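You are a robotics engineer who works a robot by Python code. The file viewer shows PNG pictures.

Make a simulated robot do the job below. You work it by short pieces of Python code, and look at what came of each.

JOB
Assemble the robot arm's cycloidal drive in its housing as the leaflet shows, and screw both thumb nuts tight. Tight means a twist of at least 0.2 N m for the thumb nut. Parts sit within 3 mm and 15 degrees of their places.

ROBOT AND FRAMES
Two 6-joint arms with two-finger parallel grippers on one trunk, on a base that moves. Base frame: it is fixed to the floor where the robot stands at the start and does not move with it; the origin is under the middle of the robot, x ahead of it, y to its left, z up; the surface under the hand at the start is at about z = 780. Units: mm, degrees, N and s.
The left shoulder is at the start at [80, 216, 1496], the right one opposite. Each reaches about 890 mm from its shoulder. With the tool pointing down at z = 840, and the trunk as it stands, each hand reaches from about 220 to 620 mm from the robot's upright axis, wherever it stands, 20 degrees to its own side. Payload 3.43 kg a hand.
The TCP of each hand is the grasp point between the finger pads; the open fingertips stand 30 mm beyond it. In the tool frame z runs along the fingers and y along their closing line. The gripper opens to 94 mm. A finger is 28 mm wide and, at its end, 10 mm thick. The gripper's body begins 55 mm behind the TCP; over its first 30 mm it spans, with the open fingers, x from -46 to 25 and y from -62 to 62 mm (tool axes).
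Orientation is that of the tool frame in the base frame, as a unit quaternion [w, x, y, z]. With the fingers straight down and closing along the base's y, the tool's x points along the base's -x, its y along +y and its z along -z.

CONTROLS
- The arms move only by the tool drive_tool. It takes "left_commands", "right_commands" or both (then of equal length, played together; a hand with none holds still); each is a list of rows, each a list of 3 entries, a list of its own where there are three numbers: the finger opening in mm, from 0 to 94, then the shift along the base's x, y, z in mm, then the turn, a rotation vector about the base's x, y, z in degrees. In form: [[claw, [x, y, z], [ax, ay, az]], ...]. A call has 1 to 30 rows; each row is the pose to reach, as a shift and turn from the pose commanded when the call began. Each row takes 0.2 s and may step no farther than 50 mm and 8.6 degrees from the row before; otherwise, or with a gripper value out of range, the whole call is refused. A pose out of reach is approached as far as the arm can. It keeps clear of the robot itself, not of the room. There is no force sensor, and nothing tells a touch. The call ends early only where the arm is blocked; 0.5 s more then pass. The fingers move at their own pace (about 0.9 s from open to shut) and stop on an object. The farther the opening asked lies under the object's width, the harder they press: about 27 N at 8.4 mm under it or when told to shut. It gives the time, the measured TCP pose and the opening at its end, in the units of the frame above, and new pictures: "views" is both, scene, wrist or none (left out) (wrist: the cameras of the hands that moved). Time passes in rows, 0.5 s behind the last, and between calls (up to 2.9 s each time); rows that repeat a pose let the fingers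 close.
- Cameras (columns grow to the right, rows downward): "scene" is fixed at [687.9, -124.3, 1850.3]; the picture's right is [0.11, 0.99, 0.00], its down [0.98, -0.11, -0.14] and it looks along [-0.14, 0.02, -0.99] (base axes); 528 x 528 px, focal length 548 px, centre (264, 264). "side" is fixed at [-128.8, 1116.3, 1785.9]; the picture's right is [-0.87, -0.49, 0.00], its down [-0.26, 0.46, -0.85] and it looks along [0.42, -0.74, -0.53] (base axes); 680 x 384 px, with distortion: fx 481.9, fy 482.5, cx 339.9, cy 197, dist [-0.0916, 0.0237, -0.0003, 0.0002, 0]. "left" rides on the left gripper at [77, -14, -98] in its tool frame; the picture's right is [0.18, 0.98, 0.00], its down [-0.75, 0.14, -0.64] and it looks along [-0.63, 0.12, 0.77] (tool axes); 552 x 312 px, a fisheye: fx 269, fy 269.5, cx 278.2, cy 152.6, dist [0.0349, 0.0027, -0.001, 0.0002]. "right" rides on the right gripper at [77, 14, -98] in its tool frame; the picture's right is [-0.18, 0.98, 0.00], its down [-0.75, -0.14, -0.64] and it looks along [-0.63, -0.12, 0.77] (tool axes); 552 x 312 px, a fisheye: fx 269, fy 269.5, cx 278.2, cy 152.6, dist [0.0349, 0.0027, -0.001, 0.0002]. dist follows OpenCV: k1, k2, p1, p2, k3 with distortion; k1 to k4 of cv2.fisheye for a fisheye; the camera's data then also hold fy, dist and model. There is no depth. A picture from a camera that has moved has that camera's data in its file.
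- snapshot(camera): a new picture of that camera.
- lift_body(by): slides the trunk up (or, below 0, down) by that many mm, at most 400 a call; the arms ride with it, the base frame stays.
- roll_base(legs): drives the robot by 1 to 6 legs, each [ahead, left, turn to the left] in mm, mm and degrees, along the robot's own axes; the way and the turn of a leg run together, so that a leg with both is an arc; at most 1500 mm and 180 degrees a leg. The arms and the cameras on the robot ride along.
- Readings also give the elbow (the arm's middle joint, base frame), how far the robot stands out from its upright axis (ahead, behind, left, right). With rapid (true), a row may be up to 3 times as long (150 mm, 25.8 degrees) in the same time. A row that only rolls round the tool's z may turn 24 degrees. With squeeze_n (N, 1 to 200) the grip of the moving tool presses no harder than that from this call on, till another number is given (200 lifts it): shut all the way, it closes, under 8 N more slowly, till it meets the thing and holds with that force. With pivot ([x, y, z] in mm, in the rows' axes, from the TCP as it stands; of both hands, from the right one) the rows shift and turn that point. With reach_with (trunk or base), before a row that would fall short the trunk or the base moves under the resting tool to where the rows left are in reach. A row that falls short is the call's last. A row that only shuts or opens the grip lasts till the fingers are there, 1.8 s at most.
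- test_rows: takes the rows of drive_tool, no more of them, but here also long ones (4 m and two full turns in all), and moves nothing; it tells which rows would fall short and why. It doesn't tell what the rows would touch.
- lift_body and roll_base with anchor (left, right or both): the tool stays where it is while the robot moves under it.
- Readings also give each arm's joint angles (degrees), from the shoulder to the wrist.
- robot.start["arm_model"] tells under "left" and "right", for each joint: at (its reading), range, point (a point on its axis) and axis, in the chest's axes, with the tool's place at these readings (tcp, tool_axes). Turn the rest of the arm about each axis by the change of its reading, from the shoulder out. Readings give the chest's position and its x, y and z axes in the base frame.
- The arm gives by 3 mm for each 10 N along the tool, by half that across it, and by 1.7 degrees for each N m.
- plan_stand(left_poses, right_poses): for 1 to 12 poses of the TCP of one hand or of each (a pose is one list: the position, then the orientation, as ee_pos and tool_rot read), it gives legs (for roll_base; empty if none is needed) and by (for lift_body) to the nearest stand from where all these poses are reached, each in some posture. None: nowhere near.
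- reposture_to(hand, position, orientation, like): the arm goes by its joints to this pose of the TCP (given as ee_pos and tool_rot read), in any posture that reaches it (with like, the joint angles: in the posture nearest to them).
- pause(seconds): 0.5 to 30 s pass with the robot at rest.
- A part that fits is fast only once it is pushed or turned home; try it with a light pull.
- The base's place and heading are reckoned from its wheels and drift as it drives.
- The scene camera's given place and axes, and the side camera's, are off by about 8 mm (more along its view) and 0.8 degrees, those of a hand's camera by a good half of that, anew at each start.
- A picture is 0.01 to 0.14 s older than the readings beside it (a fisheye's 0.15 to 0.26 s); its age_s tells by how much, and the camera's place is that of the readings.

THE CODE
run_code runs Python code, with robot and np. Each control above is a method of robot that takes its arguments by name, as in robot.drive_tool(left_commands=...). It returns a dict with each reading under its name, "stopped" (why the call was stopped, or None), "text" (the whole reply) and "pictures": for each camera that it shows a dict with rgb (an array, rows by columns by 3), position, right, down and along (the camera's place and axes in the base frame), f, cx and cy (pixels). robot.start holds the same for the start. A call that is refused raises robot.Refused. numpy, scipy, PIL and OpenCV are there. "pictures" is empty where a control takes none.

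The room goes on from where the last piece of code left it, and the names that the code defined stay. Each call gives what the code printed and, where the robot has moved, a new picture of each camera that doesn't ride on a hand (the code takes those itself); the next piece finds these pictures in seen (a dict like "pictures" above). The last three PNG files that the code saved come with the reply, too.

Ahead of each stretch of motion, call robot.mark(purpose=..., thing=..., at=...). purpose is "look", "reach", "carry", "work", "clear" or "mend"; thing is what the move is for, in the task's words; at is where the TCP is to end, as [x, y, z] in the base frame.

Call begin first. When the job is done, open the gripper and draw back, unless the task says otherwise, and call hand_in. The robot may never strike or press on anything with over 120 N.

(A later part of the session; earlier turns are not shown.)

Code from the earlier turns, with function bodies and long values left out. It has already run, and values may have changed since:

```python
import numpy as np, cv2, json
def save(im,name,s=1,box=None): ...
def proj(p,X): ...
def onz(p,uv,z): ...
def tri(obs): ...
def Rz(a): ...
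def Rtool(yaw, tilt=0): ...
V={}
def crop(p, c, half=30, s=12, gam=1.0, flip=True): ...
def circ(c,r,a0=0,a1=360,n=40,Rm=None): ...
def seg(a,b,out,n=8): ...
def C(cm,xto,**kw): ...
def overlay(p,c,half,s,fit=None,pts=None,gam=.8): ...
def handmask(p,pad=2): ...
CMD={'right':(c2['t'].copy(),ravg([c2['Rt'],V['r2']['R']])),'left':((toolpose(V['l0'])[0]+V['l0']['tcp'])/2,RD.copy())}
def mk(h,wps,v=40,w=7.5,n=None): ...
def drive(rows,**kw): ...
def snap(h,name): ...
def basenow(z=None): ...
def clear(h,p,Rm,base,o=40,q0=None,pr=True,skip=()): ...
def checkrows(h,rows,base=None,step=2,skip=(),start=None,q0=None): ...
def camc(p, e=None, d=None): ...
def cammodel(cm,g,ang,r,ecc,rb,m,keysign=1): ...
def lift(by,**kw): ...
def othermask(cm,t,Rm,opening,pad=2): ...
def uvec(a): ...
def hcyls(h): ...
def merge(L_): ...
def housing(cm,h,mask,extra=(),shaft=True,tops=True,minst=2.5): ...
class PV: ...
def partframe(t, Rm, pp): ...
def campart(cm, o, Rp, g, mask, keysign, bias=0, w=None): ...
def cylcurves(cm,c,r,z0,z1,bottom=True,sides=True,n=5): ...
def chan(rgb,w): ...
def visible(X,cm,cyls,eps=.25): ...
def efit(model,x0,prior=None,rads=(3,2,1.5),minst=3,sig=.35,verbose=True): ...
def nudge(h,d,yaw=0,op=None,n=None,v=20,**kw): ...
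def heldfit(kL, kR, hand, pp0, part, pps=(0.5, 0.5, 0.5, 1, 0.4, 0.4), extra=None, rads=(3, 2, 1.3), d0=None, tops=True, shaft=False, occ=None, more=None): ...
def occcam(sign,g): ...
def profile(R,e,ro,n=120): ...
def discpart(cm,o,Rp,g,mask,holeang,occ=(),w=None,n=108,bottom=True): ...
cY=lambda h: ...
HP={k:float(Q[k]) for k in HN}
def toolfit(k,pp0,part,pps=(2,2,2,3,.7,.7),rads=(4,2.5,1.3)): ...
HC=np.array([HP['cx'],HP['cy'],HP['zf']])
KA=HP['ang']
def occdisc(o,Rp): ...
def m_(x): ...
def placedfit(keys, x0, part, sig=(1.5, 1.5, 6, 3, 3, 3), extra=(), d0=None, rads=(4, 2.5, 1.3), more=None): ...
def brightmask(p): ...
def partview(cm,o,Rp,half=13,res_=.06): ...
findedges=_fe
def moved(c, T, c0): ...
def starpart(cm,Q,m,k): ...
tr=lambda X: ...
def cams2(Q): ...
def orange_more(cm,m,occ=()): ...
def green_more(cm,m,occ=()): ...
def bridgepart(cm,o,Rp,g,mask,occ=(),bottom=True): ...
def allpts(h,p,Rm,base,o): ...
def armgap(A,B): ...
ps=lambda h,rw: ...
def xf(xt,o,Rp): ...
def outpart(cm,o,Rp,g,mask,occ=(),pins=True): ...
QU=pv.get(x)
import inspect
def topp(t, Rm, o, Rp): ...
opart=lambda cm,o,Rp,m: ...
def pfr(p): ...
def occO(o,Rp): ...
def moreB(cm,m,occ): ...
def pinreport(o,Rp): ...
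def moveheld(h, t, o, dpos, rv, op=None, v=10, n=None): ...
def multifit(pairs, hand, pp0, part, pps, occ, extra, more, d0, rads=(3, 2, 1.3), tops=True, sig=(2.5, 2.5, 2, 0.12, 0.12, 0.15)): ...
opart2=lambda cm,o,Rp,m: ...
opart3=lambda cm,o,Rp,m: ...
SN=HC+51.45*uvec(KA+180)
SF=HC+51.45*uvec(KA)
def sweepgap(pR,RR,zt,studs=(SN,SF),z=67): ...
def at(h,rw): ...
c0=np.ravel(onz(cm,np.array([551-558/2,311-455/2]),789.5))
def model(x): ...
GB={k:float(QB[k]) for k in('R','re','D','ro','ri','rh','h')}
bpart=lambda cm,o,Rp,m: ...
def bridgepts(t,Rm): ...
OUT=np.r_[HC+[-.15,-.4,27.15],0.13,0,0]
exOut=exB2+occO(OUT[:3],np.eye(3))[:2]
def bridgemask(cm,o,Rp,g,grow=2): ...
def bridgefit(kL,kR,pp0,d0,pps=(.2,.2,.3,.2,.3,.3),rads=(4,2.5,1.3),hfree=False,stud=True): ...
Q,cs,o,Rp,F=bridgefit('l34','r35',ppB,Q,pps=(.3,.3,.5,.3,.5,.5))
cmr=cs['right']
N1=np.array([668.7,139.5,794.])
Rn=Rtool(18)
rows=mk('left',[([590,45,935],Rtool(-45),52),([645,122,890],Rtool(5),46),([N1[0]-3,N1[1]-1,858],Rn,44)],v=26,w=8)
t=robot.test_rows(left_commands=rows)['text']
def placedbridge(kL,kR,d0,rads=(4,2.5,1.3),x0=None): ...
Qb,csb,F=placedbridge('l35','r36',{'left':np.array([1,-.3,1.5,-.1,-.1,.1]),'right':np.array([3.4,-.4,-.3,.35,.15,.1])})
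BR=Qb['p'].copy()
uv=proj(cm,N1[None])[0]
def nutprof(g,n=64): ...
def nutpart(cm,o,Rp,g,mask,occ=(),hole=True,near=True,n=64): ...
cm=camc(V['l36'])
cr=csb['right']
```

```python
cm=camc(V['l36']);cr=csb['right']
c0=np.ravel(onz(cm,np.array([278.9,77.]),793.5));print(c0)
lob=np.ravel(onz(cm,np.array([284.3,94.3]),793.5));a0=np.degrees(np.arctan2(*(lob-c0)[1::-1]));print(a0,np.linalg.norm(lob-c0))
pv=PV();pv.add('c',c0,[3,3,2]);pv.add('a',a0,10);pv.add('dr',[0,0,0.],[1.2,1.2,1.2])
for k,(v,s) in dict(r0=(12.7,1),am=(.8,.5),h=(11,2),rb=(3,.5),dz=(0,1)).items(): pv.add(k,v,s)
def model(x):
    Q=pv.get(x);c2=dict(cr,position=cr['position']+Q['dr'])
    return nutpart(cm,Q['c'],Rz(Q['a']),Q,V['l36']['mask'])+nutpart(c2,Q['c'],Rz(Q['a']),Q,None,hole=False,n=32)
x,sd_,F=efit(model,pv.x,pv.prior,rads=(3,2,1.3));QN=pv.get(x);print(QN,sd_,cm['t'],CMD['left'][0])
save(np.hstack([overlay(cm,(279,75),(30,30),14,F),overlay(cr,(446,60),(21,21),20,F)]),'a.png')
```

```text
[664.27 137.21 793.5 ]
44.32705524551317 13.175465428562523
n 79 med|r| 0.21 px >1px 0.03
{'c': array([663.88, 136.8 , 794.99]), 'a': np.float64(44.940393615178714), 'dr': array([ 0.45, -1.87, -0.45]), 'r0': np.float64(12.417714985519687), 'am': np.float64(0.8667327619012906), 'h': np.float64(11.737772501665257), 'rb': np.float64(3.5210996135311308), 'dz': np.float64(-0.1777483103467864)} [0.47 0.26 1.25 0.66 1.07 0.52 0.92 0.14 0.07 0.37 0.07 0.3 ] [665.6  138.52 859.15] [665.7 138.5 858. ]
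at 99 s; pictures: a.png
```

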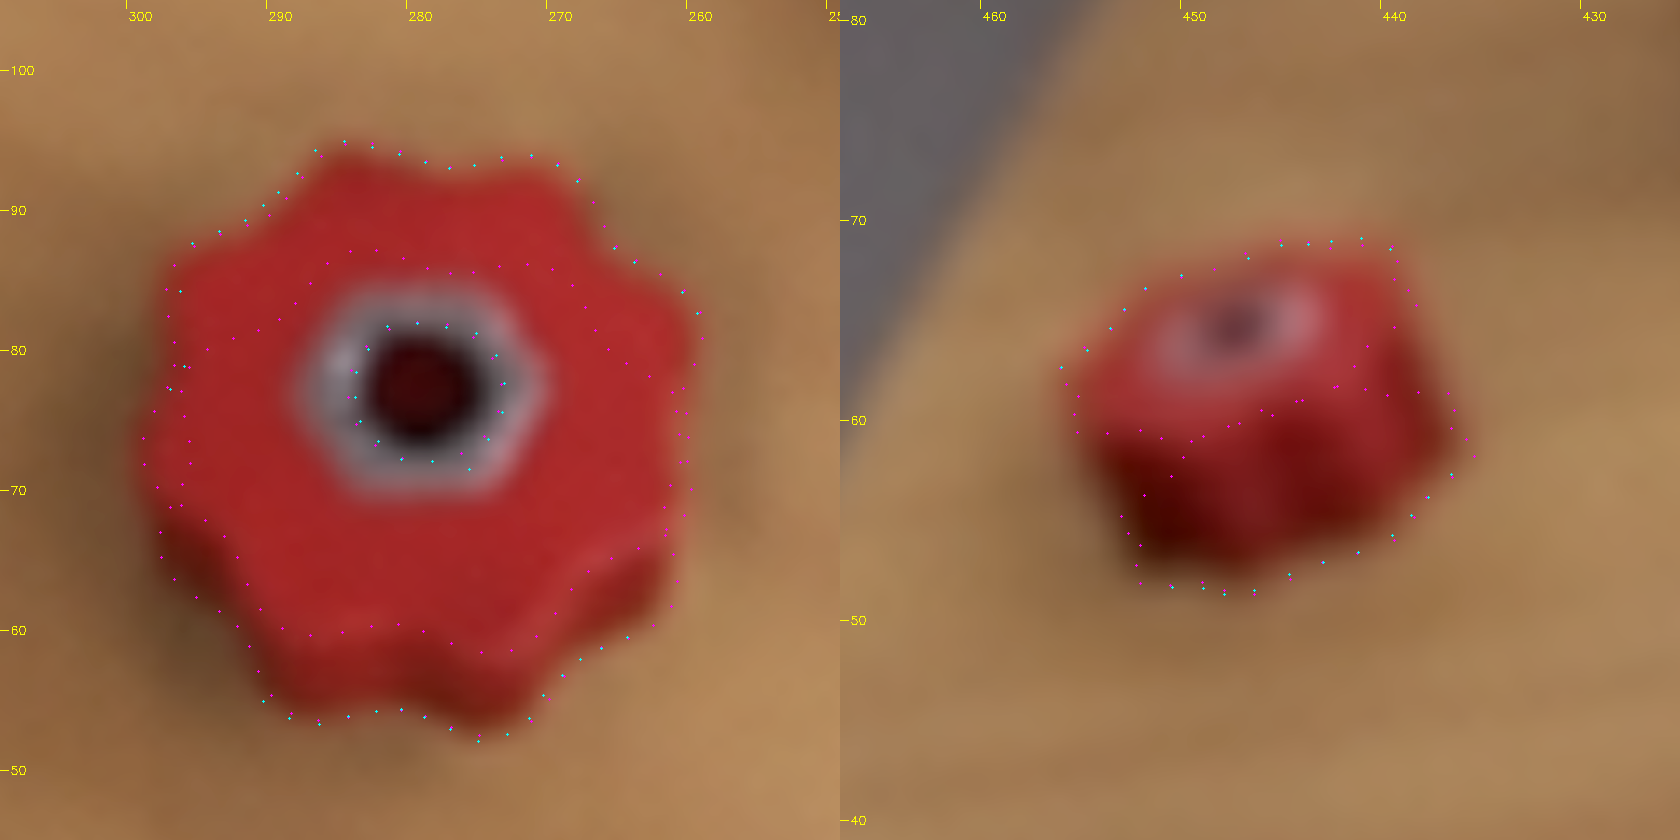

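```python
GN={k:float(QN[k]) for k in('r0','am','h','rb','dz')};GN['dz']=0
npart=lambda cm,o,Rp,m:nutpart(cm,o,Rp,GN,m)
off=CMD['left'][0]-cm['t'];Rn=Rtool(float(QN['a'])-22.5);pN=QN['c']+[0,0,21]+off
rows=mk('left',[(pN+[0,0,14],Rn,39),(pN,Rn,38)],v=16);checkrows('left',rows,skip=('table',))
robot.mark(purpose='reach',thing='red thumb nut',at=[float(a) for a in pN])
drive({'left':rows});snap('left','l37');c2=camc(V['l37'])
# two-view fit: shape and pose
pv=PV();pv.add('c',QN['c'],[3,3,2]);pv.add('a',QN['a'],5);pv.add('d',[0,0,0.],[.6,.6,.6])
for k,(v,s) in dict(r0=(12.4,1),am=(.85,.3),h=(11.5,1),rb=(3.4,.5),dz=(0,.5)).items(): pv.add(k,v,s)
def model(x):
    Q=pv.get(x);c1=dict(cm,position=cm['position']+Q['d'])
    return nutpart(c1,Q['c'],Rz(Q['a']),Q,V['l36']['mask'])+nutpart(c2,Q['c'],Rz(Q['a']),Q,V['l37']['mask'])
x,sd_,F=efit(model,pv.x,pv.prior,rads=(4,2,1.3));QN2=pv.get(x);print(QN2,sd_)
ppN=topp(c2['t'],c2['Rt'],QN2['c'],Rz(QN2['a']));print('in tool',ppN)
save(overlay(c2,(280,105),(60,45),11,F),'a.png')
```

```text
left 4 rows; min [((19.0, 'fing', 'tube'), 0, np.float64(0.0)), ((19.0, 'fing', 'tube'), 1, np.float64(0.0))] max err 0.0 end q [-33.  -7.   0.  94.   0. -87. 146.]
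left [662.  135.9 816.6] yaw 22.60 z-axis [0.04 0.36] open 38.2 J [-33.4, -7.1, 0.0, 94.2, 0.0, -87.3, 145.9] t 100.9
  read-cmd [-1.98 -0.88  1.76] [ 0.36 -0.05  0.16]
n 120 med|r| 0.23 px >1px 0.04
{'c': array([664.86, 136.95, 793.67]), 'a': np.float64(45.697480326093306), 'd': array([ 0.56, -0.06, -0.48]), 'r0': np.float64(12.291924128695769), 'am': np.float64(0.9116442666751625), 'h': np.float64(12.461558012981072), 'rb': np.float64(3.4722812360915265), 'dz': np.float64(-0.11357273952292334)} [0.75 0.5  1.41 0.39 0.23 0.19 0.51 0.16 0.04 0.46 0.06 0.2 ]
in tool [-1.39  0.02 21.95 23.25  0.13  0.13]
at 101 s; pictures: scene, side, a.png
```

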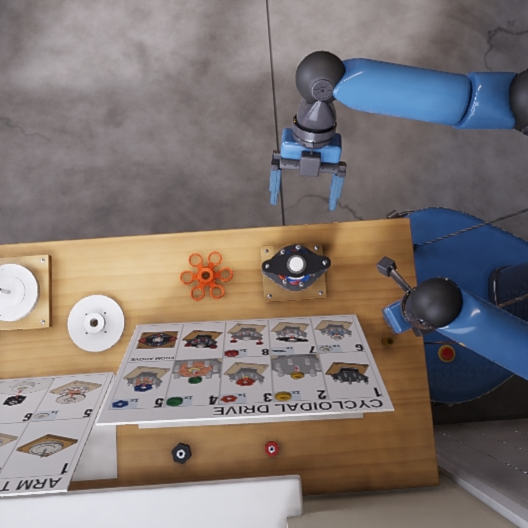

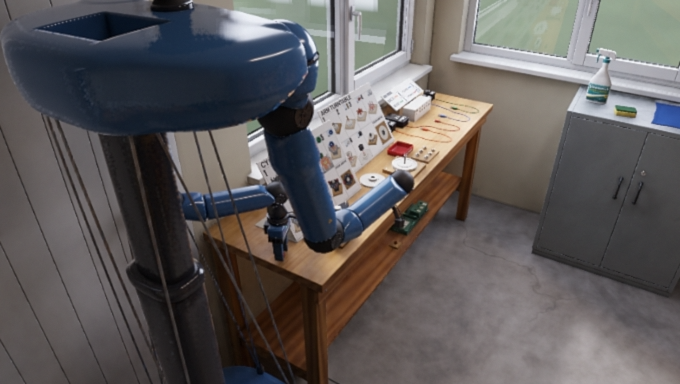

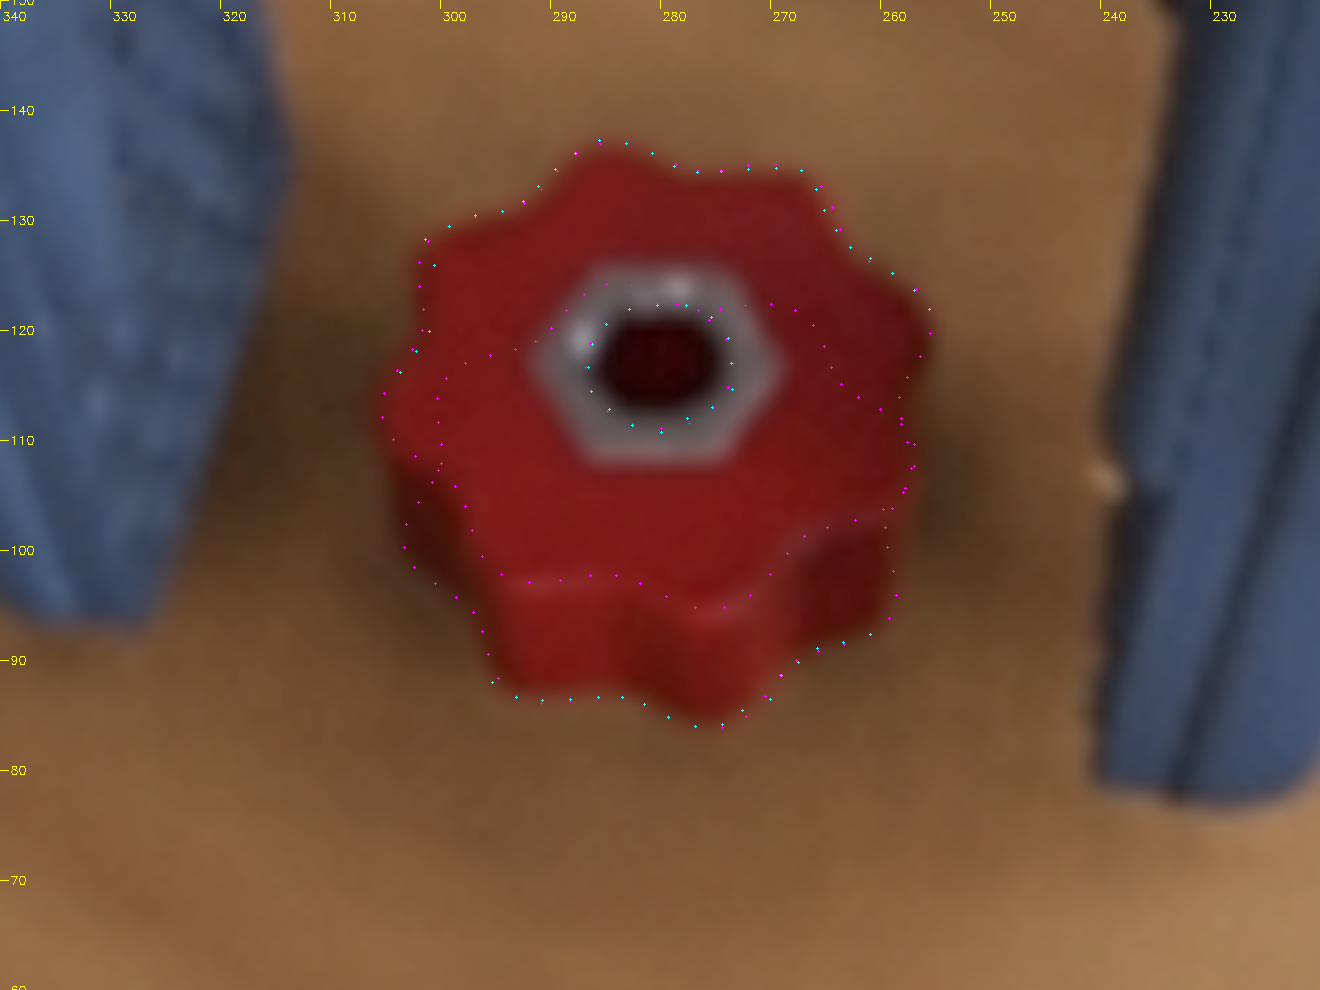

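```python
GN={k:float(QN2[k]) for k in('r0','am','h','rb','dz')};GN['dz']=0
d=[float(a) for a in Rn@[-1.3,0,1.2]];rv=[0,0,.5]
drive({'left':[[33,d,rv],[14,d,rv],[14,d,rv],[14,d,rv]]});snap('left','l38')
ppN,c2,F=toolfit('l38',ppN+[1.3,0,-1.2,-.5,-.13,-.13],npart,pps=(1,1,1,3,.4,.4),rads=(3,2,1.3))
th=np.linspace(0,2*np.pi,2000);print('across flats by model',2*np.max((GN['r0']+GN['am']*np.cos(8*th))*np.cos(th-np.pi/8)))
save(overlay(c2,(280,105),(60,45),11,F),'a.png')
for s,nm in((SF,'far'),(SN,'near')):
    for y in(35,-120,-280):
        for z in(45.2+33+8,36.5+32): clear('left',s+[0,0,z],Rtool(y),basenow(),36,skip=('housing',),q0=np.array([-28,35,0,55,0,-90,y+118.]))
```

```text
left [664.2 138.3 815.9] yaw 22.96 z-axis [ 0.16 -0.2 ] open 23.7 J [-33.5, -7.6, 0.0, 94.5, -0.2, -86.8, 146.5] t 101.9
  read-cmd [-0.99  1.02  2.26] [-0.2  -0.16  0.02]
n 57 med|r| 0.18 px >1px 0.07
in tool [ 0.39 -0.71 20.33 22.21 -0.22  0.25] sd [0.21 0.07 0.34 0.54 0.36 0.34]
across flats by model 24.783533695521935
left [ 569.77 -110.09  933.99] err 0.0 [-27.  37.   0.  54.   0. -91. 152.] [(105.0, 'fing', 'leaf'), (110.0, 'upper', 'wall'), (118.0, 'elb', 'leaf'), (126.0, 'fore', 'leaf')]
left [ 569.77 -110.09  916.29] err 0.0 [-27.  38.   0.  49.   0. -87. 152.] [(96.0, 'fing', 'leaf'), (110.0, 'upper', 'wall'), (116.0, 'elb', 'leaf'), (122.0, 'body', 'leaf')]
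left [ 569.77 -110.09  933.99] err 0.0 [-27.  37.   0.  54.   0. -91.  -3.] [(101.0, 'fing', 'leaf'), (110.0, 'upper', 'wall'), (118.0, 'elb', 'leaf'), (125.0, 'body', 'leaf')]
left [ 569.77 -110.09  916.29] err 0.0 [-27.  38.   0.  49.   0. -87.  -3.] [(92.0, 'fing', 'leaf'), (110.0, 'upper', 'wall'), (116.0, 'body', 'leaf'), (116.0, 'elb', 'leaf')]
left [ 569.77 -110.09  933.99] err 0.0 [ -27.   37.    0.   54.    0.  -91. -163.] [(102.0, 'fing', 'leaf'), (110.0, 'upper', 'wall'), (118.0, 'elb', 'leaf'), (126.0, 'fore', 'leaf')]
left [ 569.77 -110.09  916.29] err 0.0 [ -27.   38.    0.   49.    0.  -87. -163.] [(93.0, 'fing', 'leaf'), (110.0, 'upper', 'wall'), (116.0, 'elb', 'leaf'), (118.0, 'body', 'leaf')]
left [570.03  -7.19 933.99] err 0.0 [ -33.   20.    0.   82.    0. -102.  158.] [(107.0, 'fing', 'leaf'), (110.0, 'upper', 'wall'), (122.0, 'body', 'rib2'), (125.0, 'elb', 'leaf')]
left [570.03  -7.19 916.29] err 0.0 [-33.  20.   0.  79.   0. -99. 158.] [(98.0, 'fing', 'leaf'), (110.0, 'upper', 'wall'), (122.0, 'body', 'rib2'), (123.0, 'elb', 'leaf')]
left [570.03  -7.19 933.99] err 0.0 [ -33.   20.    0.   82.    0. -102.    3.] [(103.0, 'fing', 'leaf'), (110.0, 'upper', 'wall'), (116.0, 'body', 'rib2'), (125.0, 'elb', 'leaf')]
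left [570.03  -7.19 916.29] err 0.0 [-33.  20.   0.  79.   0. -99.   3.] [(94.0, 'fing', 'leaf'), (110.0, 'upper', 'wall'), (116.0, 'body', 'rib2'), (118.0, 'body', 'leaf')]
left [570.03  -7.19 933.99] err 0.0 [ -33.   20.    0.   82.    0. -102. -157.] [(104.0, 'fing', 'leaf'), (110.0, 'upper', 'wall'), (122.0, 'body', 'rib2'), (125.0, 'elb', 'leaf')]
left [570.03  -7.19 916.29] err 0.0 [ -33.   20.    0.   79.    0.  -99. -157.] [(95.0, 'fing', 'leaf'), (110.0, 'upper', 'wall'), (120.0, 'body', 'leaf'), (122.0, 'body', 'rib2')]
at 102 s; pictures: scene, side, a.png
```

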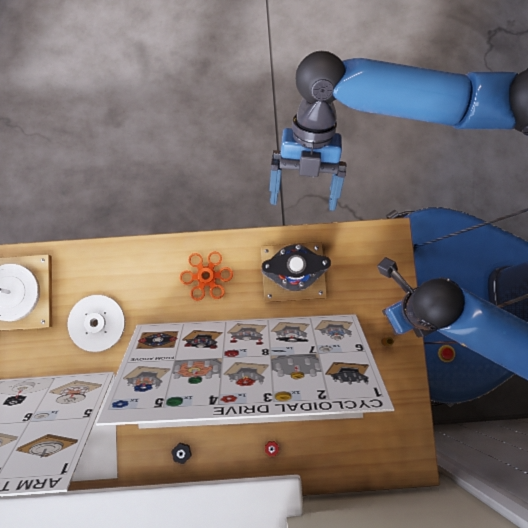

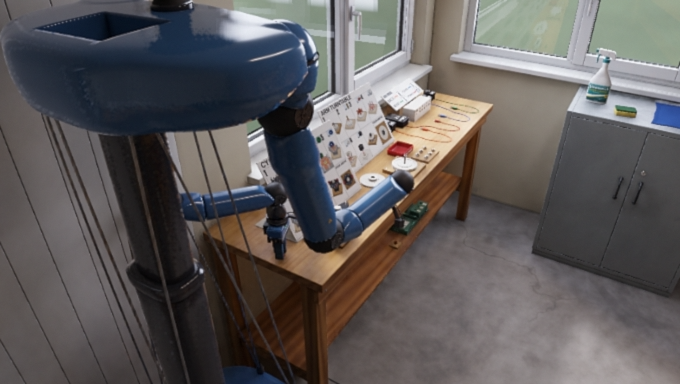

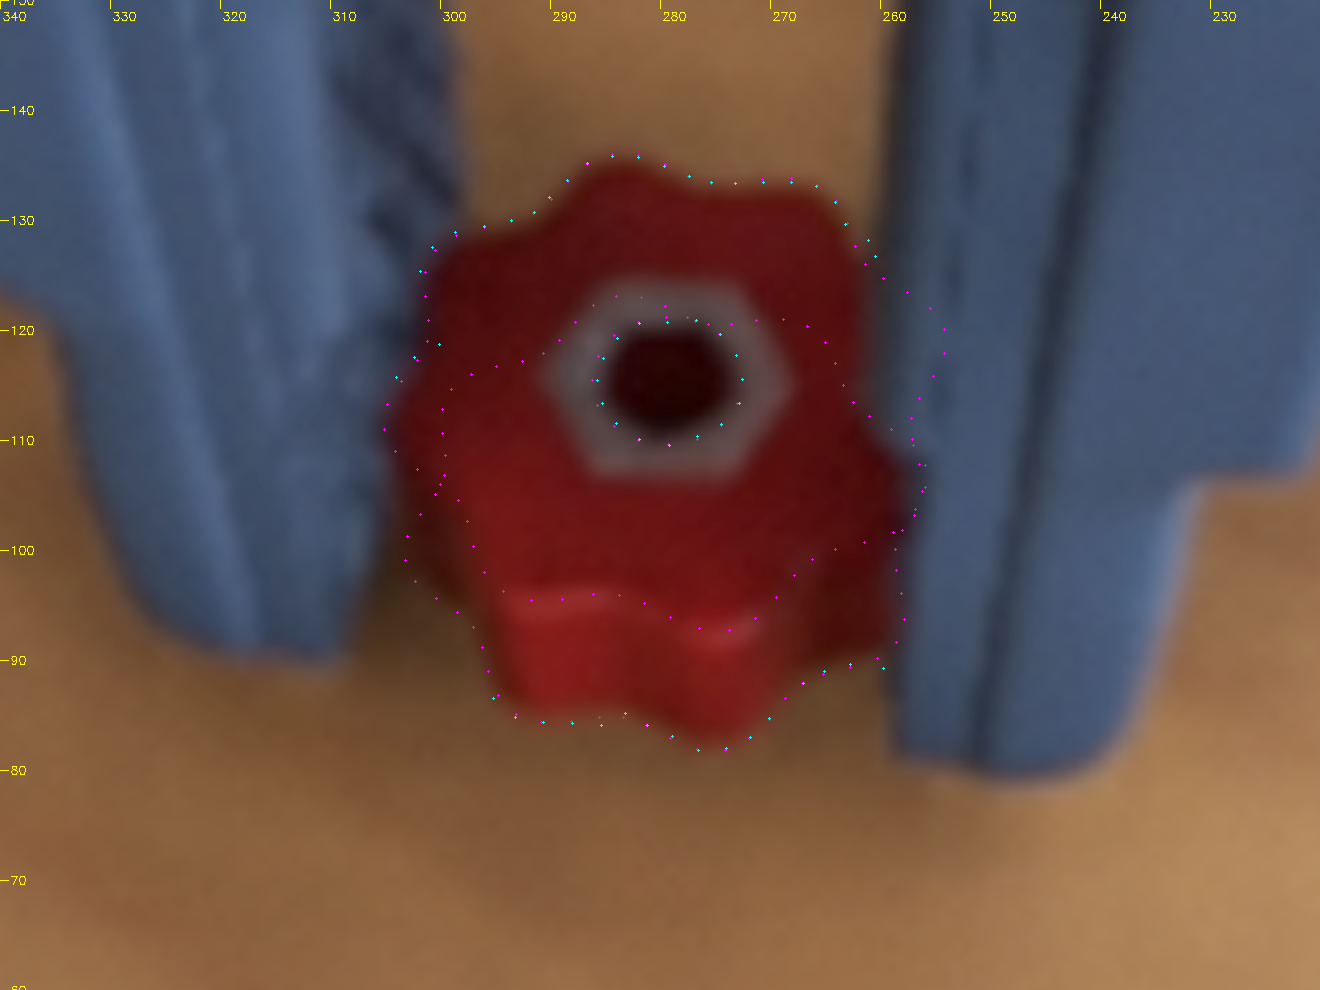

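```python
Y0=38.;Rn=Rtool(Y0);pH=SF+[0,0,45.2+5+33]-np.r_[(Rn@[0,-.5,0])[:2],0]-[.9,-.2,1.8];print(pH)
p0=CMD['left'][0]
rows=mk('left',[(p0+[-3,-3,35],None,14),([635,85,925],Rtool(27),14),([597,-10,950],Rtool(33),14),(pH+[2,14,13],Rn,14),(pH,Rn,14)],v=32)
checkrows('left',rows);t=robot.test_rows(left_commands=rows)['text'];print(t)
g=[round(armgap(allpts('left',*at('left',rw),basenow(),30),allpts('right',*CMD['right'],basenow(),94))) for rw in rows];print(g)
print(np.array([at('left',rw)[0] for rw in rows]))
assert 'every row' in t and min(g)>20
robot.mark(purpose='carry',thing='red thumb nut',at=[float(a) for a in pH-[0,0,6]])
drive({'left':rows});snap('left','l39');snap('right','r37')
save(np.vstack([V['l39']['rgb'][::-1,::-1],V['r37']['rgb'][::-1,::-1]]),'a.png',2)
```

```text
[ 568.56 -109.49  929.19]
left 12 rows; min [((4.0, 'fing', 'housing'), 11, np.float64(0.0)), ((16.0, 'fing', 'housing'), 10, np.float64(0.0))] max err 0.0 end q [-28.  37.   0.  53.   0. -90. 156.]
every row is in reach
[116, 120, 123, 122, 108, 96, 91, 88, 83, 77, 75, 75]
[[ 664.26  136.54  829.78]
 [ 660.36  131.85  859.51]
 [ 652.32  118.36  889.19]
 [ 641.86   98.72  914.31]
 [ 631.43   77.41  928.96]
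 [ 620.06   50.98  939.41]
 [ 608.21   20.8   947.  ]
 [ 597.18   -9.47  950.  ]
 [ 586.49  -39.96  949.16]
 [ 576.51  -70.9   946.42]
 [ 570.09  -98.28  941.  ]
 [ 568.56 -109.49  929.19]]
left [ 567.6 -109.1  930.4] yaw 37.81 z-axis [0.29 0.22] open 23.7 J [-27.7, 37.5, 0.0, 52.2, -0.2, -90.0, 155.6] t 104.9
  read-cmd [-0.96  0.39  1.21] [ 0.22 -0.29 -0.19]
at 105 s; pictures: scene, side, a.png
```

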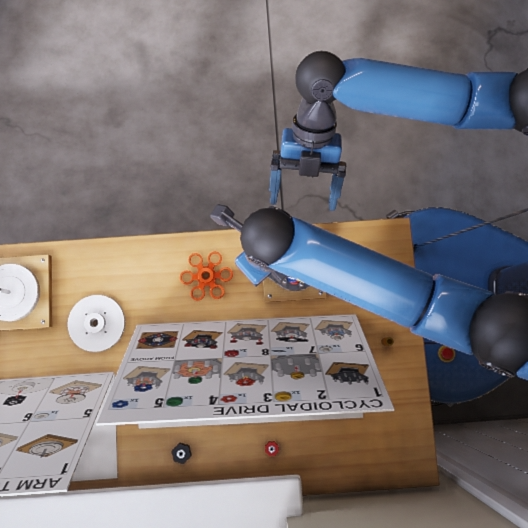

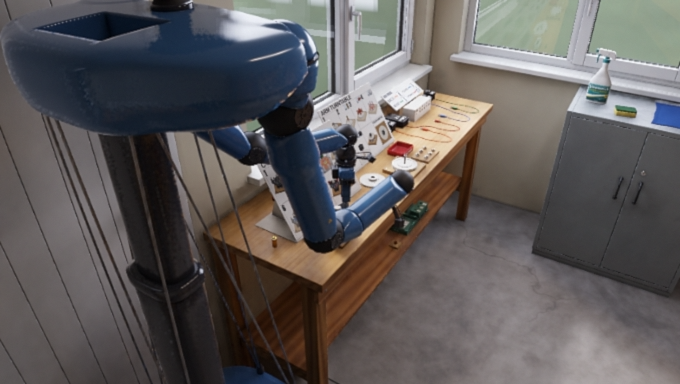

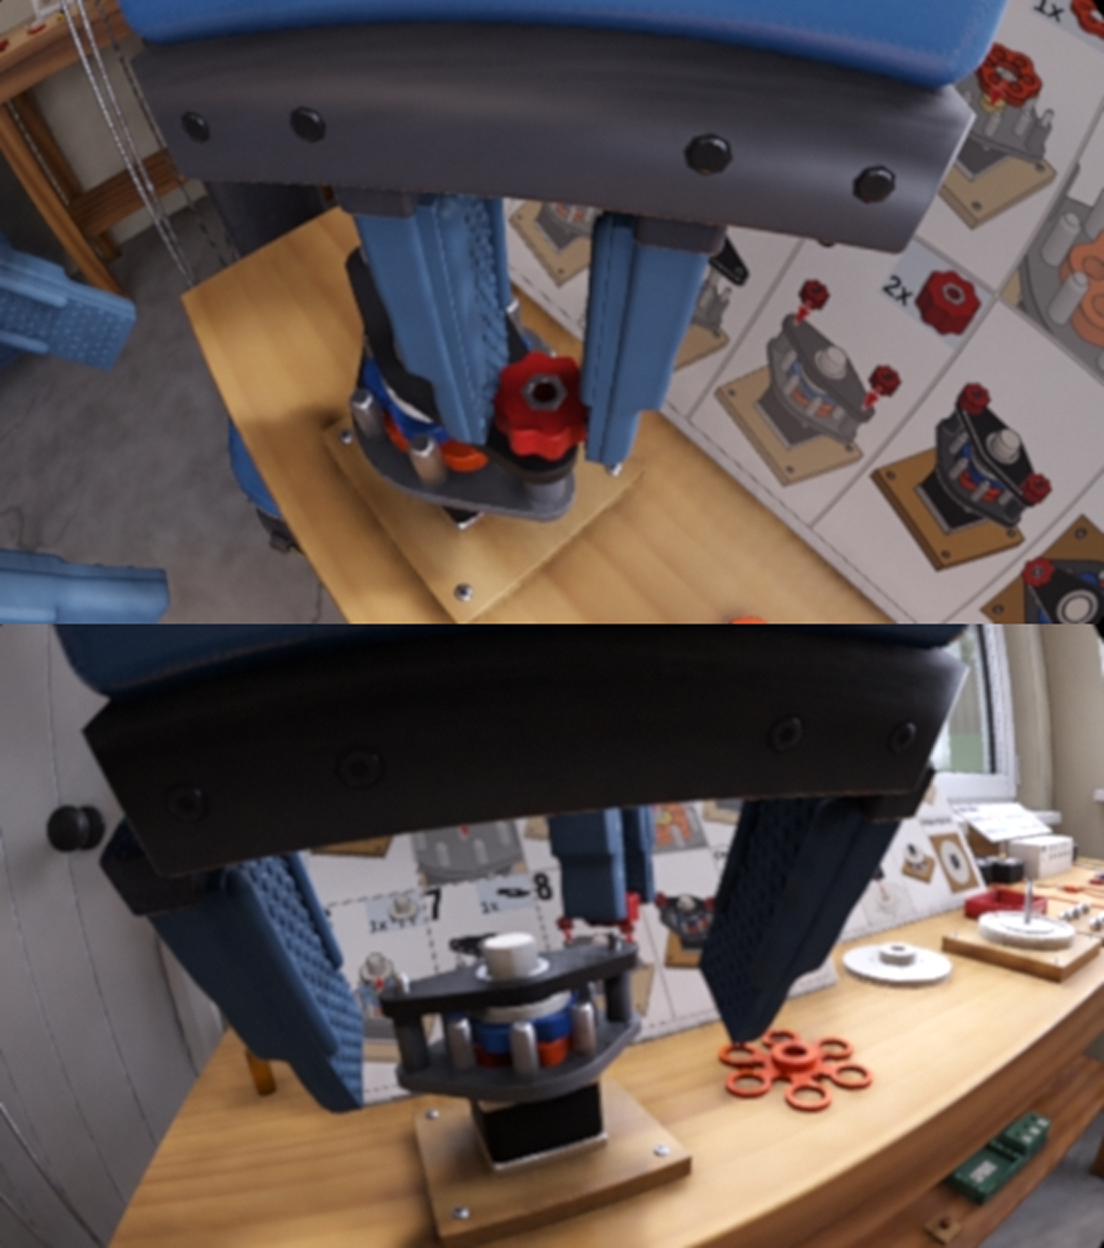

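```python
BRo,BRr=pfr(BR*[1,1,1,1,.5,.5])
def nutmask(cm,o,Rp,grow=2):
    P=np.array([13.3*uvec(a) for a in range(0,360,15)]);m=np.zeros(cm['rgb'].shape[:2],np.uint8)
    for z in np.linspace(0,-GN['h'],8): cv2.fillPoly(m,[np.round(proj(cm,(P+[0,0,z])@Rp.T+o)).astype(np.int32)],1)
    return cv2.dilate(m,np.ones((2*grow+1,)*2,np.uint8))>0
def nutsides(cm,o,Rp,g,mask):
    # outline's left and right edge, and the lower rim, for a far view
    P,T,O,U=nutprof(g,96);W=P@Rp.T+o;v=o-cm['position'];s=np.cross(Rp[:,2],v);s/=np.linalg.norm(s);L_=[]
    for sg in(1,-1):
        q=W[np.argmax(sg*(W@s))];L_.append(seg(q-Rp[:,2]*2,q-Rp[:,2]*(g['h']-2),sg*s,6))
    return [C(cm,merge(L_),mask=mask,minst=3)]
FIXN=[]
def scenefeat(cm,m,left):
    mb=m|bridgemask(cm,BRo,BRr,GB)
    for(o,Rp) in FIXN: mn=nutmask(cm,o,Rp);mb=mb|mn;m=m|mn
    return m,mb
def nutfit(kL,kR,pp0,d0,S,pps=(1,.3,1.3,2,.4,.4),rads=(4,2.5,1.3),scale=True,pr=True):
    pv=PV();pv.add('pp',pp0,pps);pv.add('left',d0['left'],(2.5,2.5,2.5,.15,.15,.2));pv.add('right',d0['right'],(1,1,1,.1,.1,.1));pv.add('s',1.,.02 if scale else 1e-4)
    ks={'left':kL,'right':kR};x=np.array(pv.x)
    def cams(Q): return {h:camc(V[k],None,Q[h]) for h,k in ks.items()}
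    for rr in((rads[0],),rads[1:]):
        Q=pv.get(x);c0=cams(Q);o,Rp=partframe(c0['left']['t'],c0['left']['Rt'],Q['pp'])
        m={'left':handmask(V[kL],0),'right':othermask(c0['right'],c0['left']['t'],c0['left']['Rt'],V[kL]['open'],0)|V[kR]['mask']}
        ms={h:scenefeat(c0[h],m[h]|nutmask(c0[h],o,Rp),h=='left') for h in m}
        def model(x):
            Q=pv.get(x);cs=cams(Q);o,Rp=partframe(cs['left']['t'],cs['left']['Rt'],Q['pp']);out=[];g={k:v*Q['s'] for k,v in GN.items()}
            for h,cm in cs.items():
                out+=housing(cm,HP,ms[h][1],exOut,tops=h=='left',shaft=False)+moreB(cm,ms[h][1],exOut[1:])+bridgepart(cm,BRo,BRr,GB,ms[h][0],occ=exOut[2:])[:3 if h=='left' else 2]
                out.append(C(cm,merge(cylcurves(cm,OUT[:3],QU['rh'],HC[2]+39,HC[2]+48,bottom=False,n=6)),mask=ms[h][0]))
            out+=nutpart(cs['left'],o,Rp,g,m['left'])+nutpart(cs['right'],o,Rp,g,m['right'],hole=False,n=48)[1:]+nutsides(cs['right'],o,Rp,g,m['right'])
            return out
        x,sd_,F=efit(model,x,pv.prior,rads=rr,verbose=pr)
    Q=pv.get(x);cs=cams(Q);o,Rp=partframe(cs['left']['t'],cs['left']['Rt'],Q['pp'])
    if pr: print({k:np.round(v,3).tolist() for k,v in Q.items()},'sd pp',np.round(sd_[:3],2),'sd hand',np.round(sd_[6:9],2))
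    print('nut top rel',o-S,'bottom',o-Rp[:,2]*GN['h']*Q['s']-S,'spin %.1f'%np.degrees(np.arctan2(Rp[1,0],Rp[0,0])),'axis',np.degrees(Rp[:2,2]),'tcp rel',cs['left']['t']-S,'tcp-cmd',cs['left']['t']-V[kL]['cmd'][0])
    return Q,cs,o,Rp,F
dd={'left':np.array([1.,-.3,1.5,0,0,0]),'right':np.array([3.8,-.5,0,.45,.18,.1])}
Q,cs,o,Rp,F=nutfit('l39','r37',np.array([0,-.6,21,22.3,0,0]),dd,SF)
save(overlay(cs['left'],(312,115),(85,75),8,F,gam=.6),'a.png');save(overlay(cs['right'],(262,145),(45,40),14,F),'b.png')
```

```text
n 487 med|r| 0.43 px >1px 0.33
n 422 med|r| 0.28 px >1px 0.05
{'pp': [-0.155, -0.702, 21.311, 21.976, -0.209, -0.153], 'left': [1.002, -1.226, 1.599, 0.258, -0.219, -0.109], 'right': [3.828, -0.85, -0.06, 0.491, 0.235, 0.101], 's': 0.993} sd pp [0.16 0.06 0.24] sd hand [0.14 0.14 0.24]
nut top rel [ 0.22 -0.8  62.52] bottom [ 0.3  -0.67 50.14] spin 59.7 axis [-0.35 -0.61] tcp rel [-0.46 -0.47 83.83] tcp-cmd [ 0.75 -1.06  2.43]
at 105 s; pictures: a.png, b.png
```

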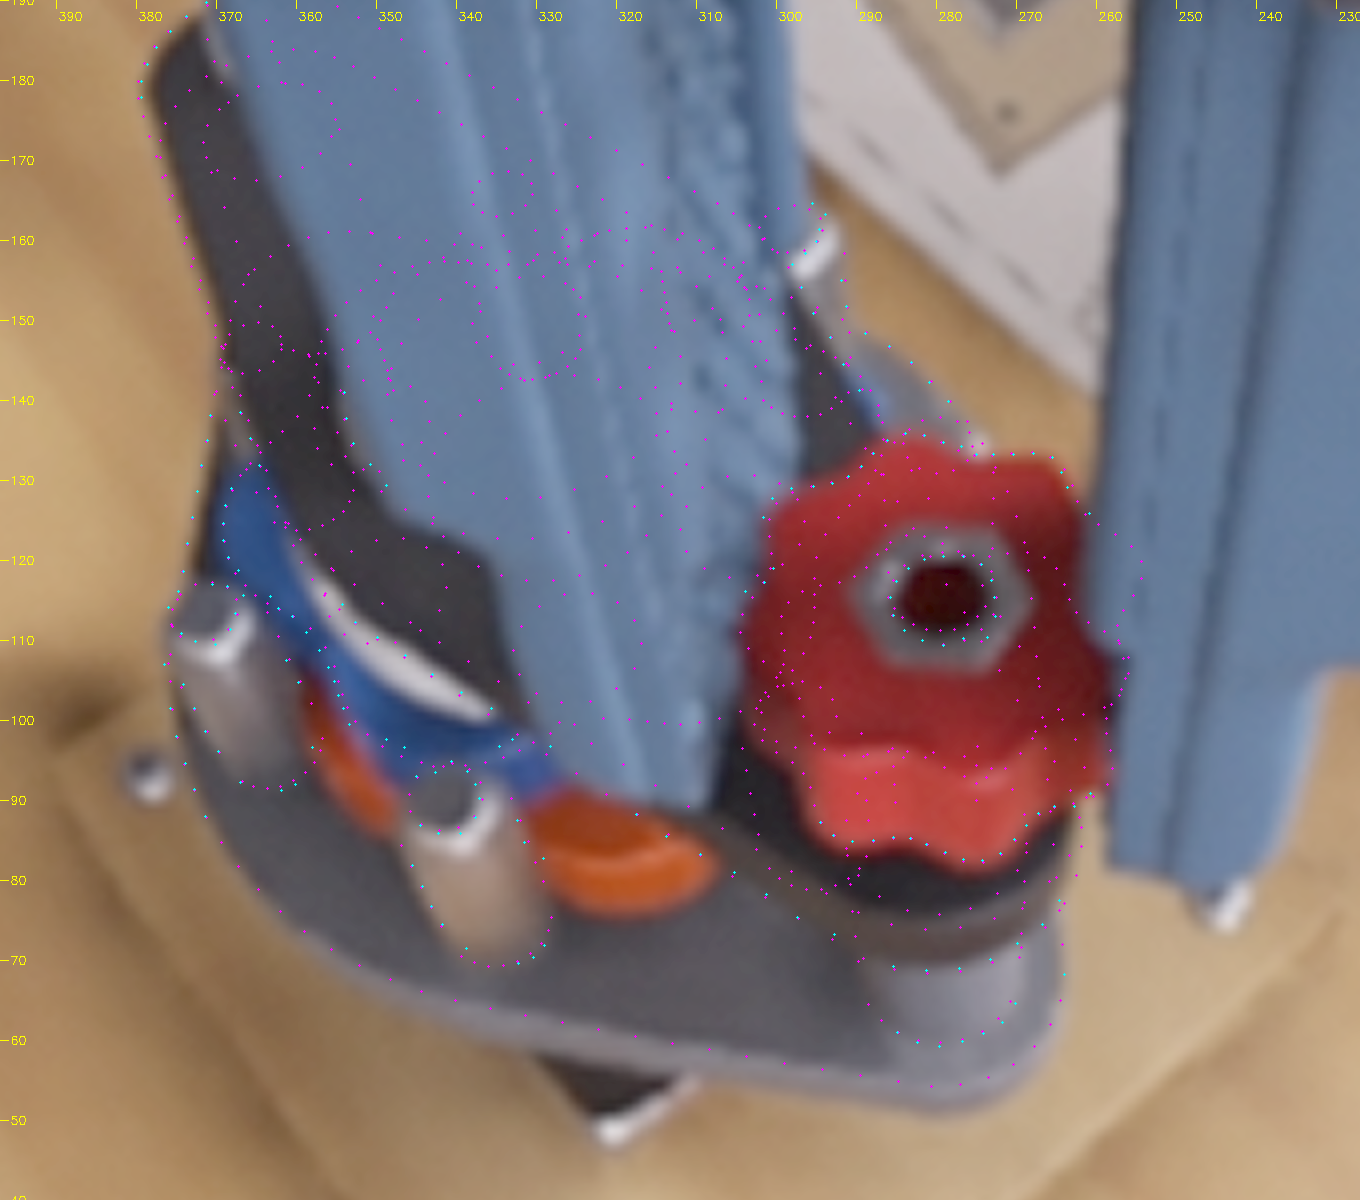

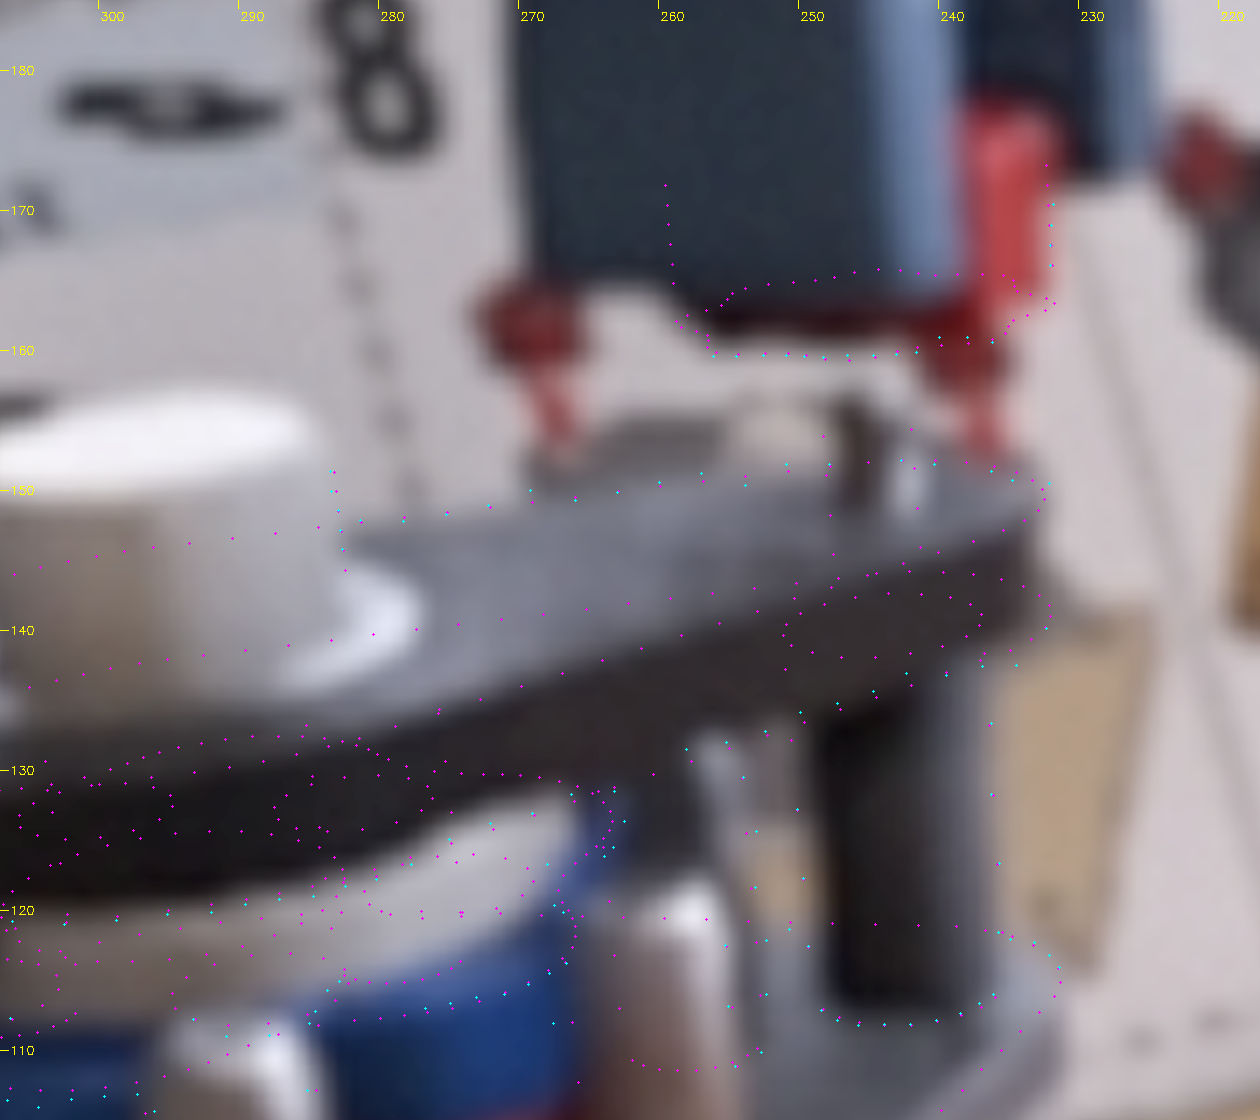

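```python
ppN=Q['pp'].copy();sN=Q['s'];GN={k:v*sN for k,v in GN.items()}
rv=[-.2,.2,0]
drive({'left':[[14,[-.2,.75,-1.5],rv],[14,[-.2,.75,-3.5],rv],[14,[-.2,.75,-5.8],rv],[14,[-.2,.75,-8],rv]]});snap('left','l40');snap('right','r38')
Q,cs,o,Rp,F=nutfit('l40','r38',ppN,Q,SF,pps=(.3,.2,.5,1,.4,.4),scale=False)
save(overlay(cs['left'],(312,115),(85,75),8,F,gam=.6),'a.png');save(overlay(cs['right'],(262,145),(45,40),14,F),'b.png')
```

```text
left [ 566.4 -109.2  924.6] yaw 37.92 z-axis [-0.32 -0.47] open 23.7 J [-27.6, 37.0, 0.0, 52.1, 0.1, -88.6, 155.6] t 105.9
  read-cmd [-1.96 -0.46  3.41] [-0.27  0.12 -0.08]
n 480 med|r| 0.47 px >1px 0.37
n 411 med|r| 0.29 px >1px 0.08
{'pp': [-0.133, -0.727, 21.309, 21.622, -0.41, -0.18], 'left': [0.665, -0.151, 2.882, 0.421, -0.288, -0.154], 'right': [4.181, -0.817, 0.117, 0.557, 0.245, 0.133], 's': 1.0} sd pp [0.12 0.06 0.18] sd hand [0.13 0.13 0.19]
nut top rel [-0.4   0.47 56.66] bottom [-0.43  0.56 44.28] spin 59.4 axis [ 0.15 -0.43] tcp rel [-0.93  0.96 77.97] tcp-cmd [ 0.47 -0.38  4.57]
at 106 s; pictures: scene, side, a.png, b.png
```

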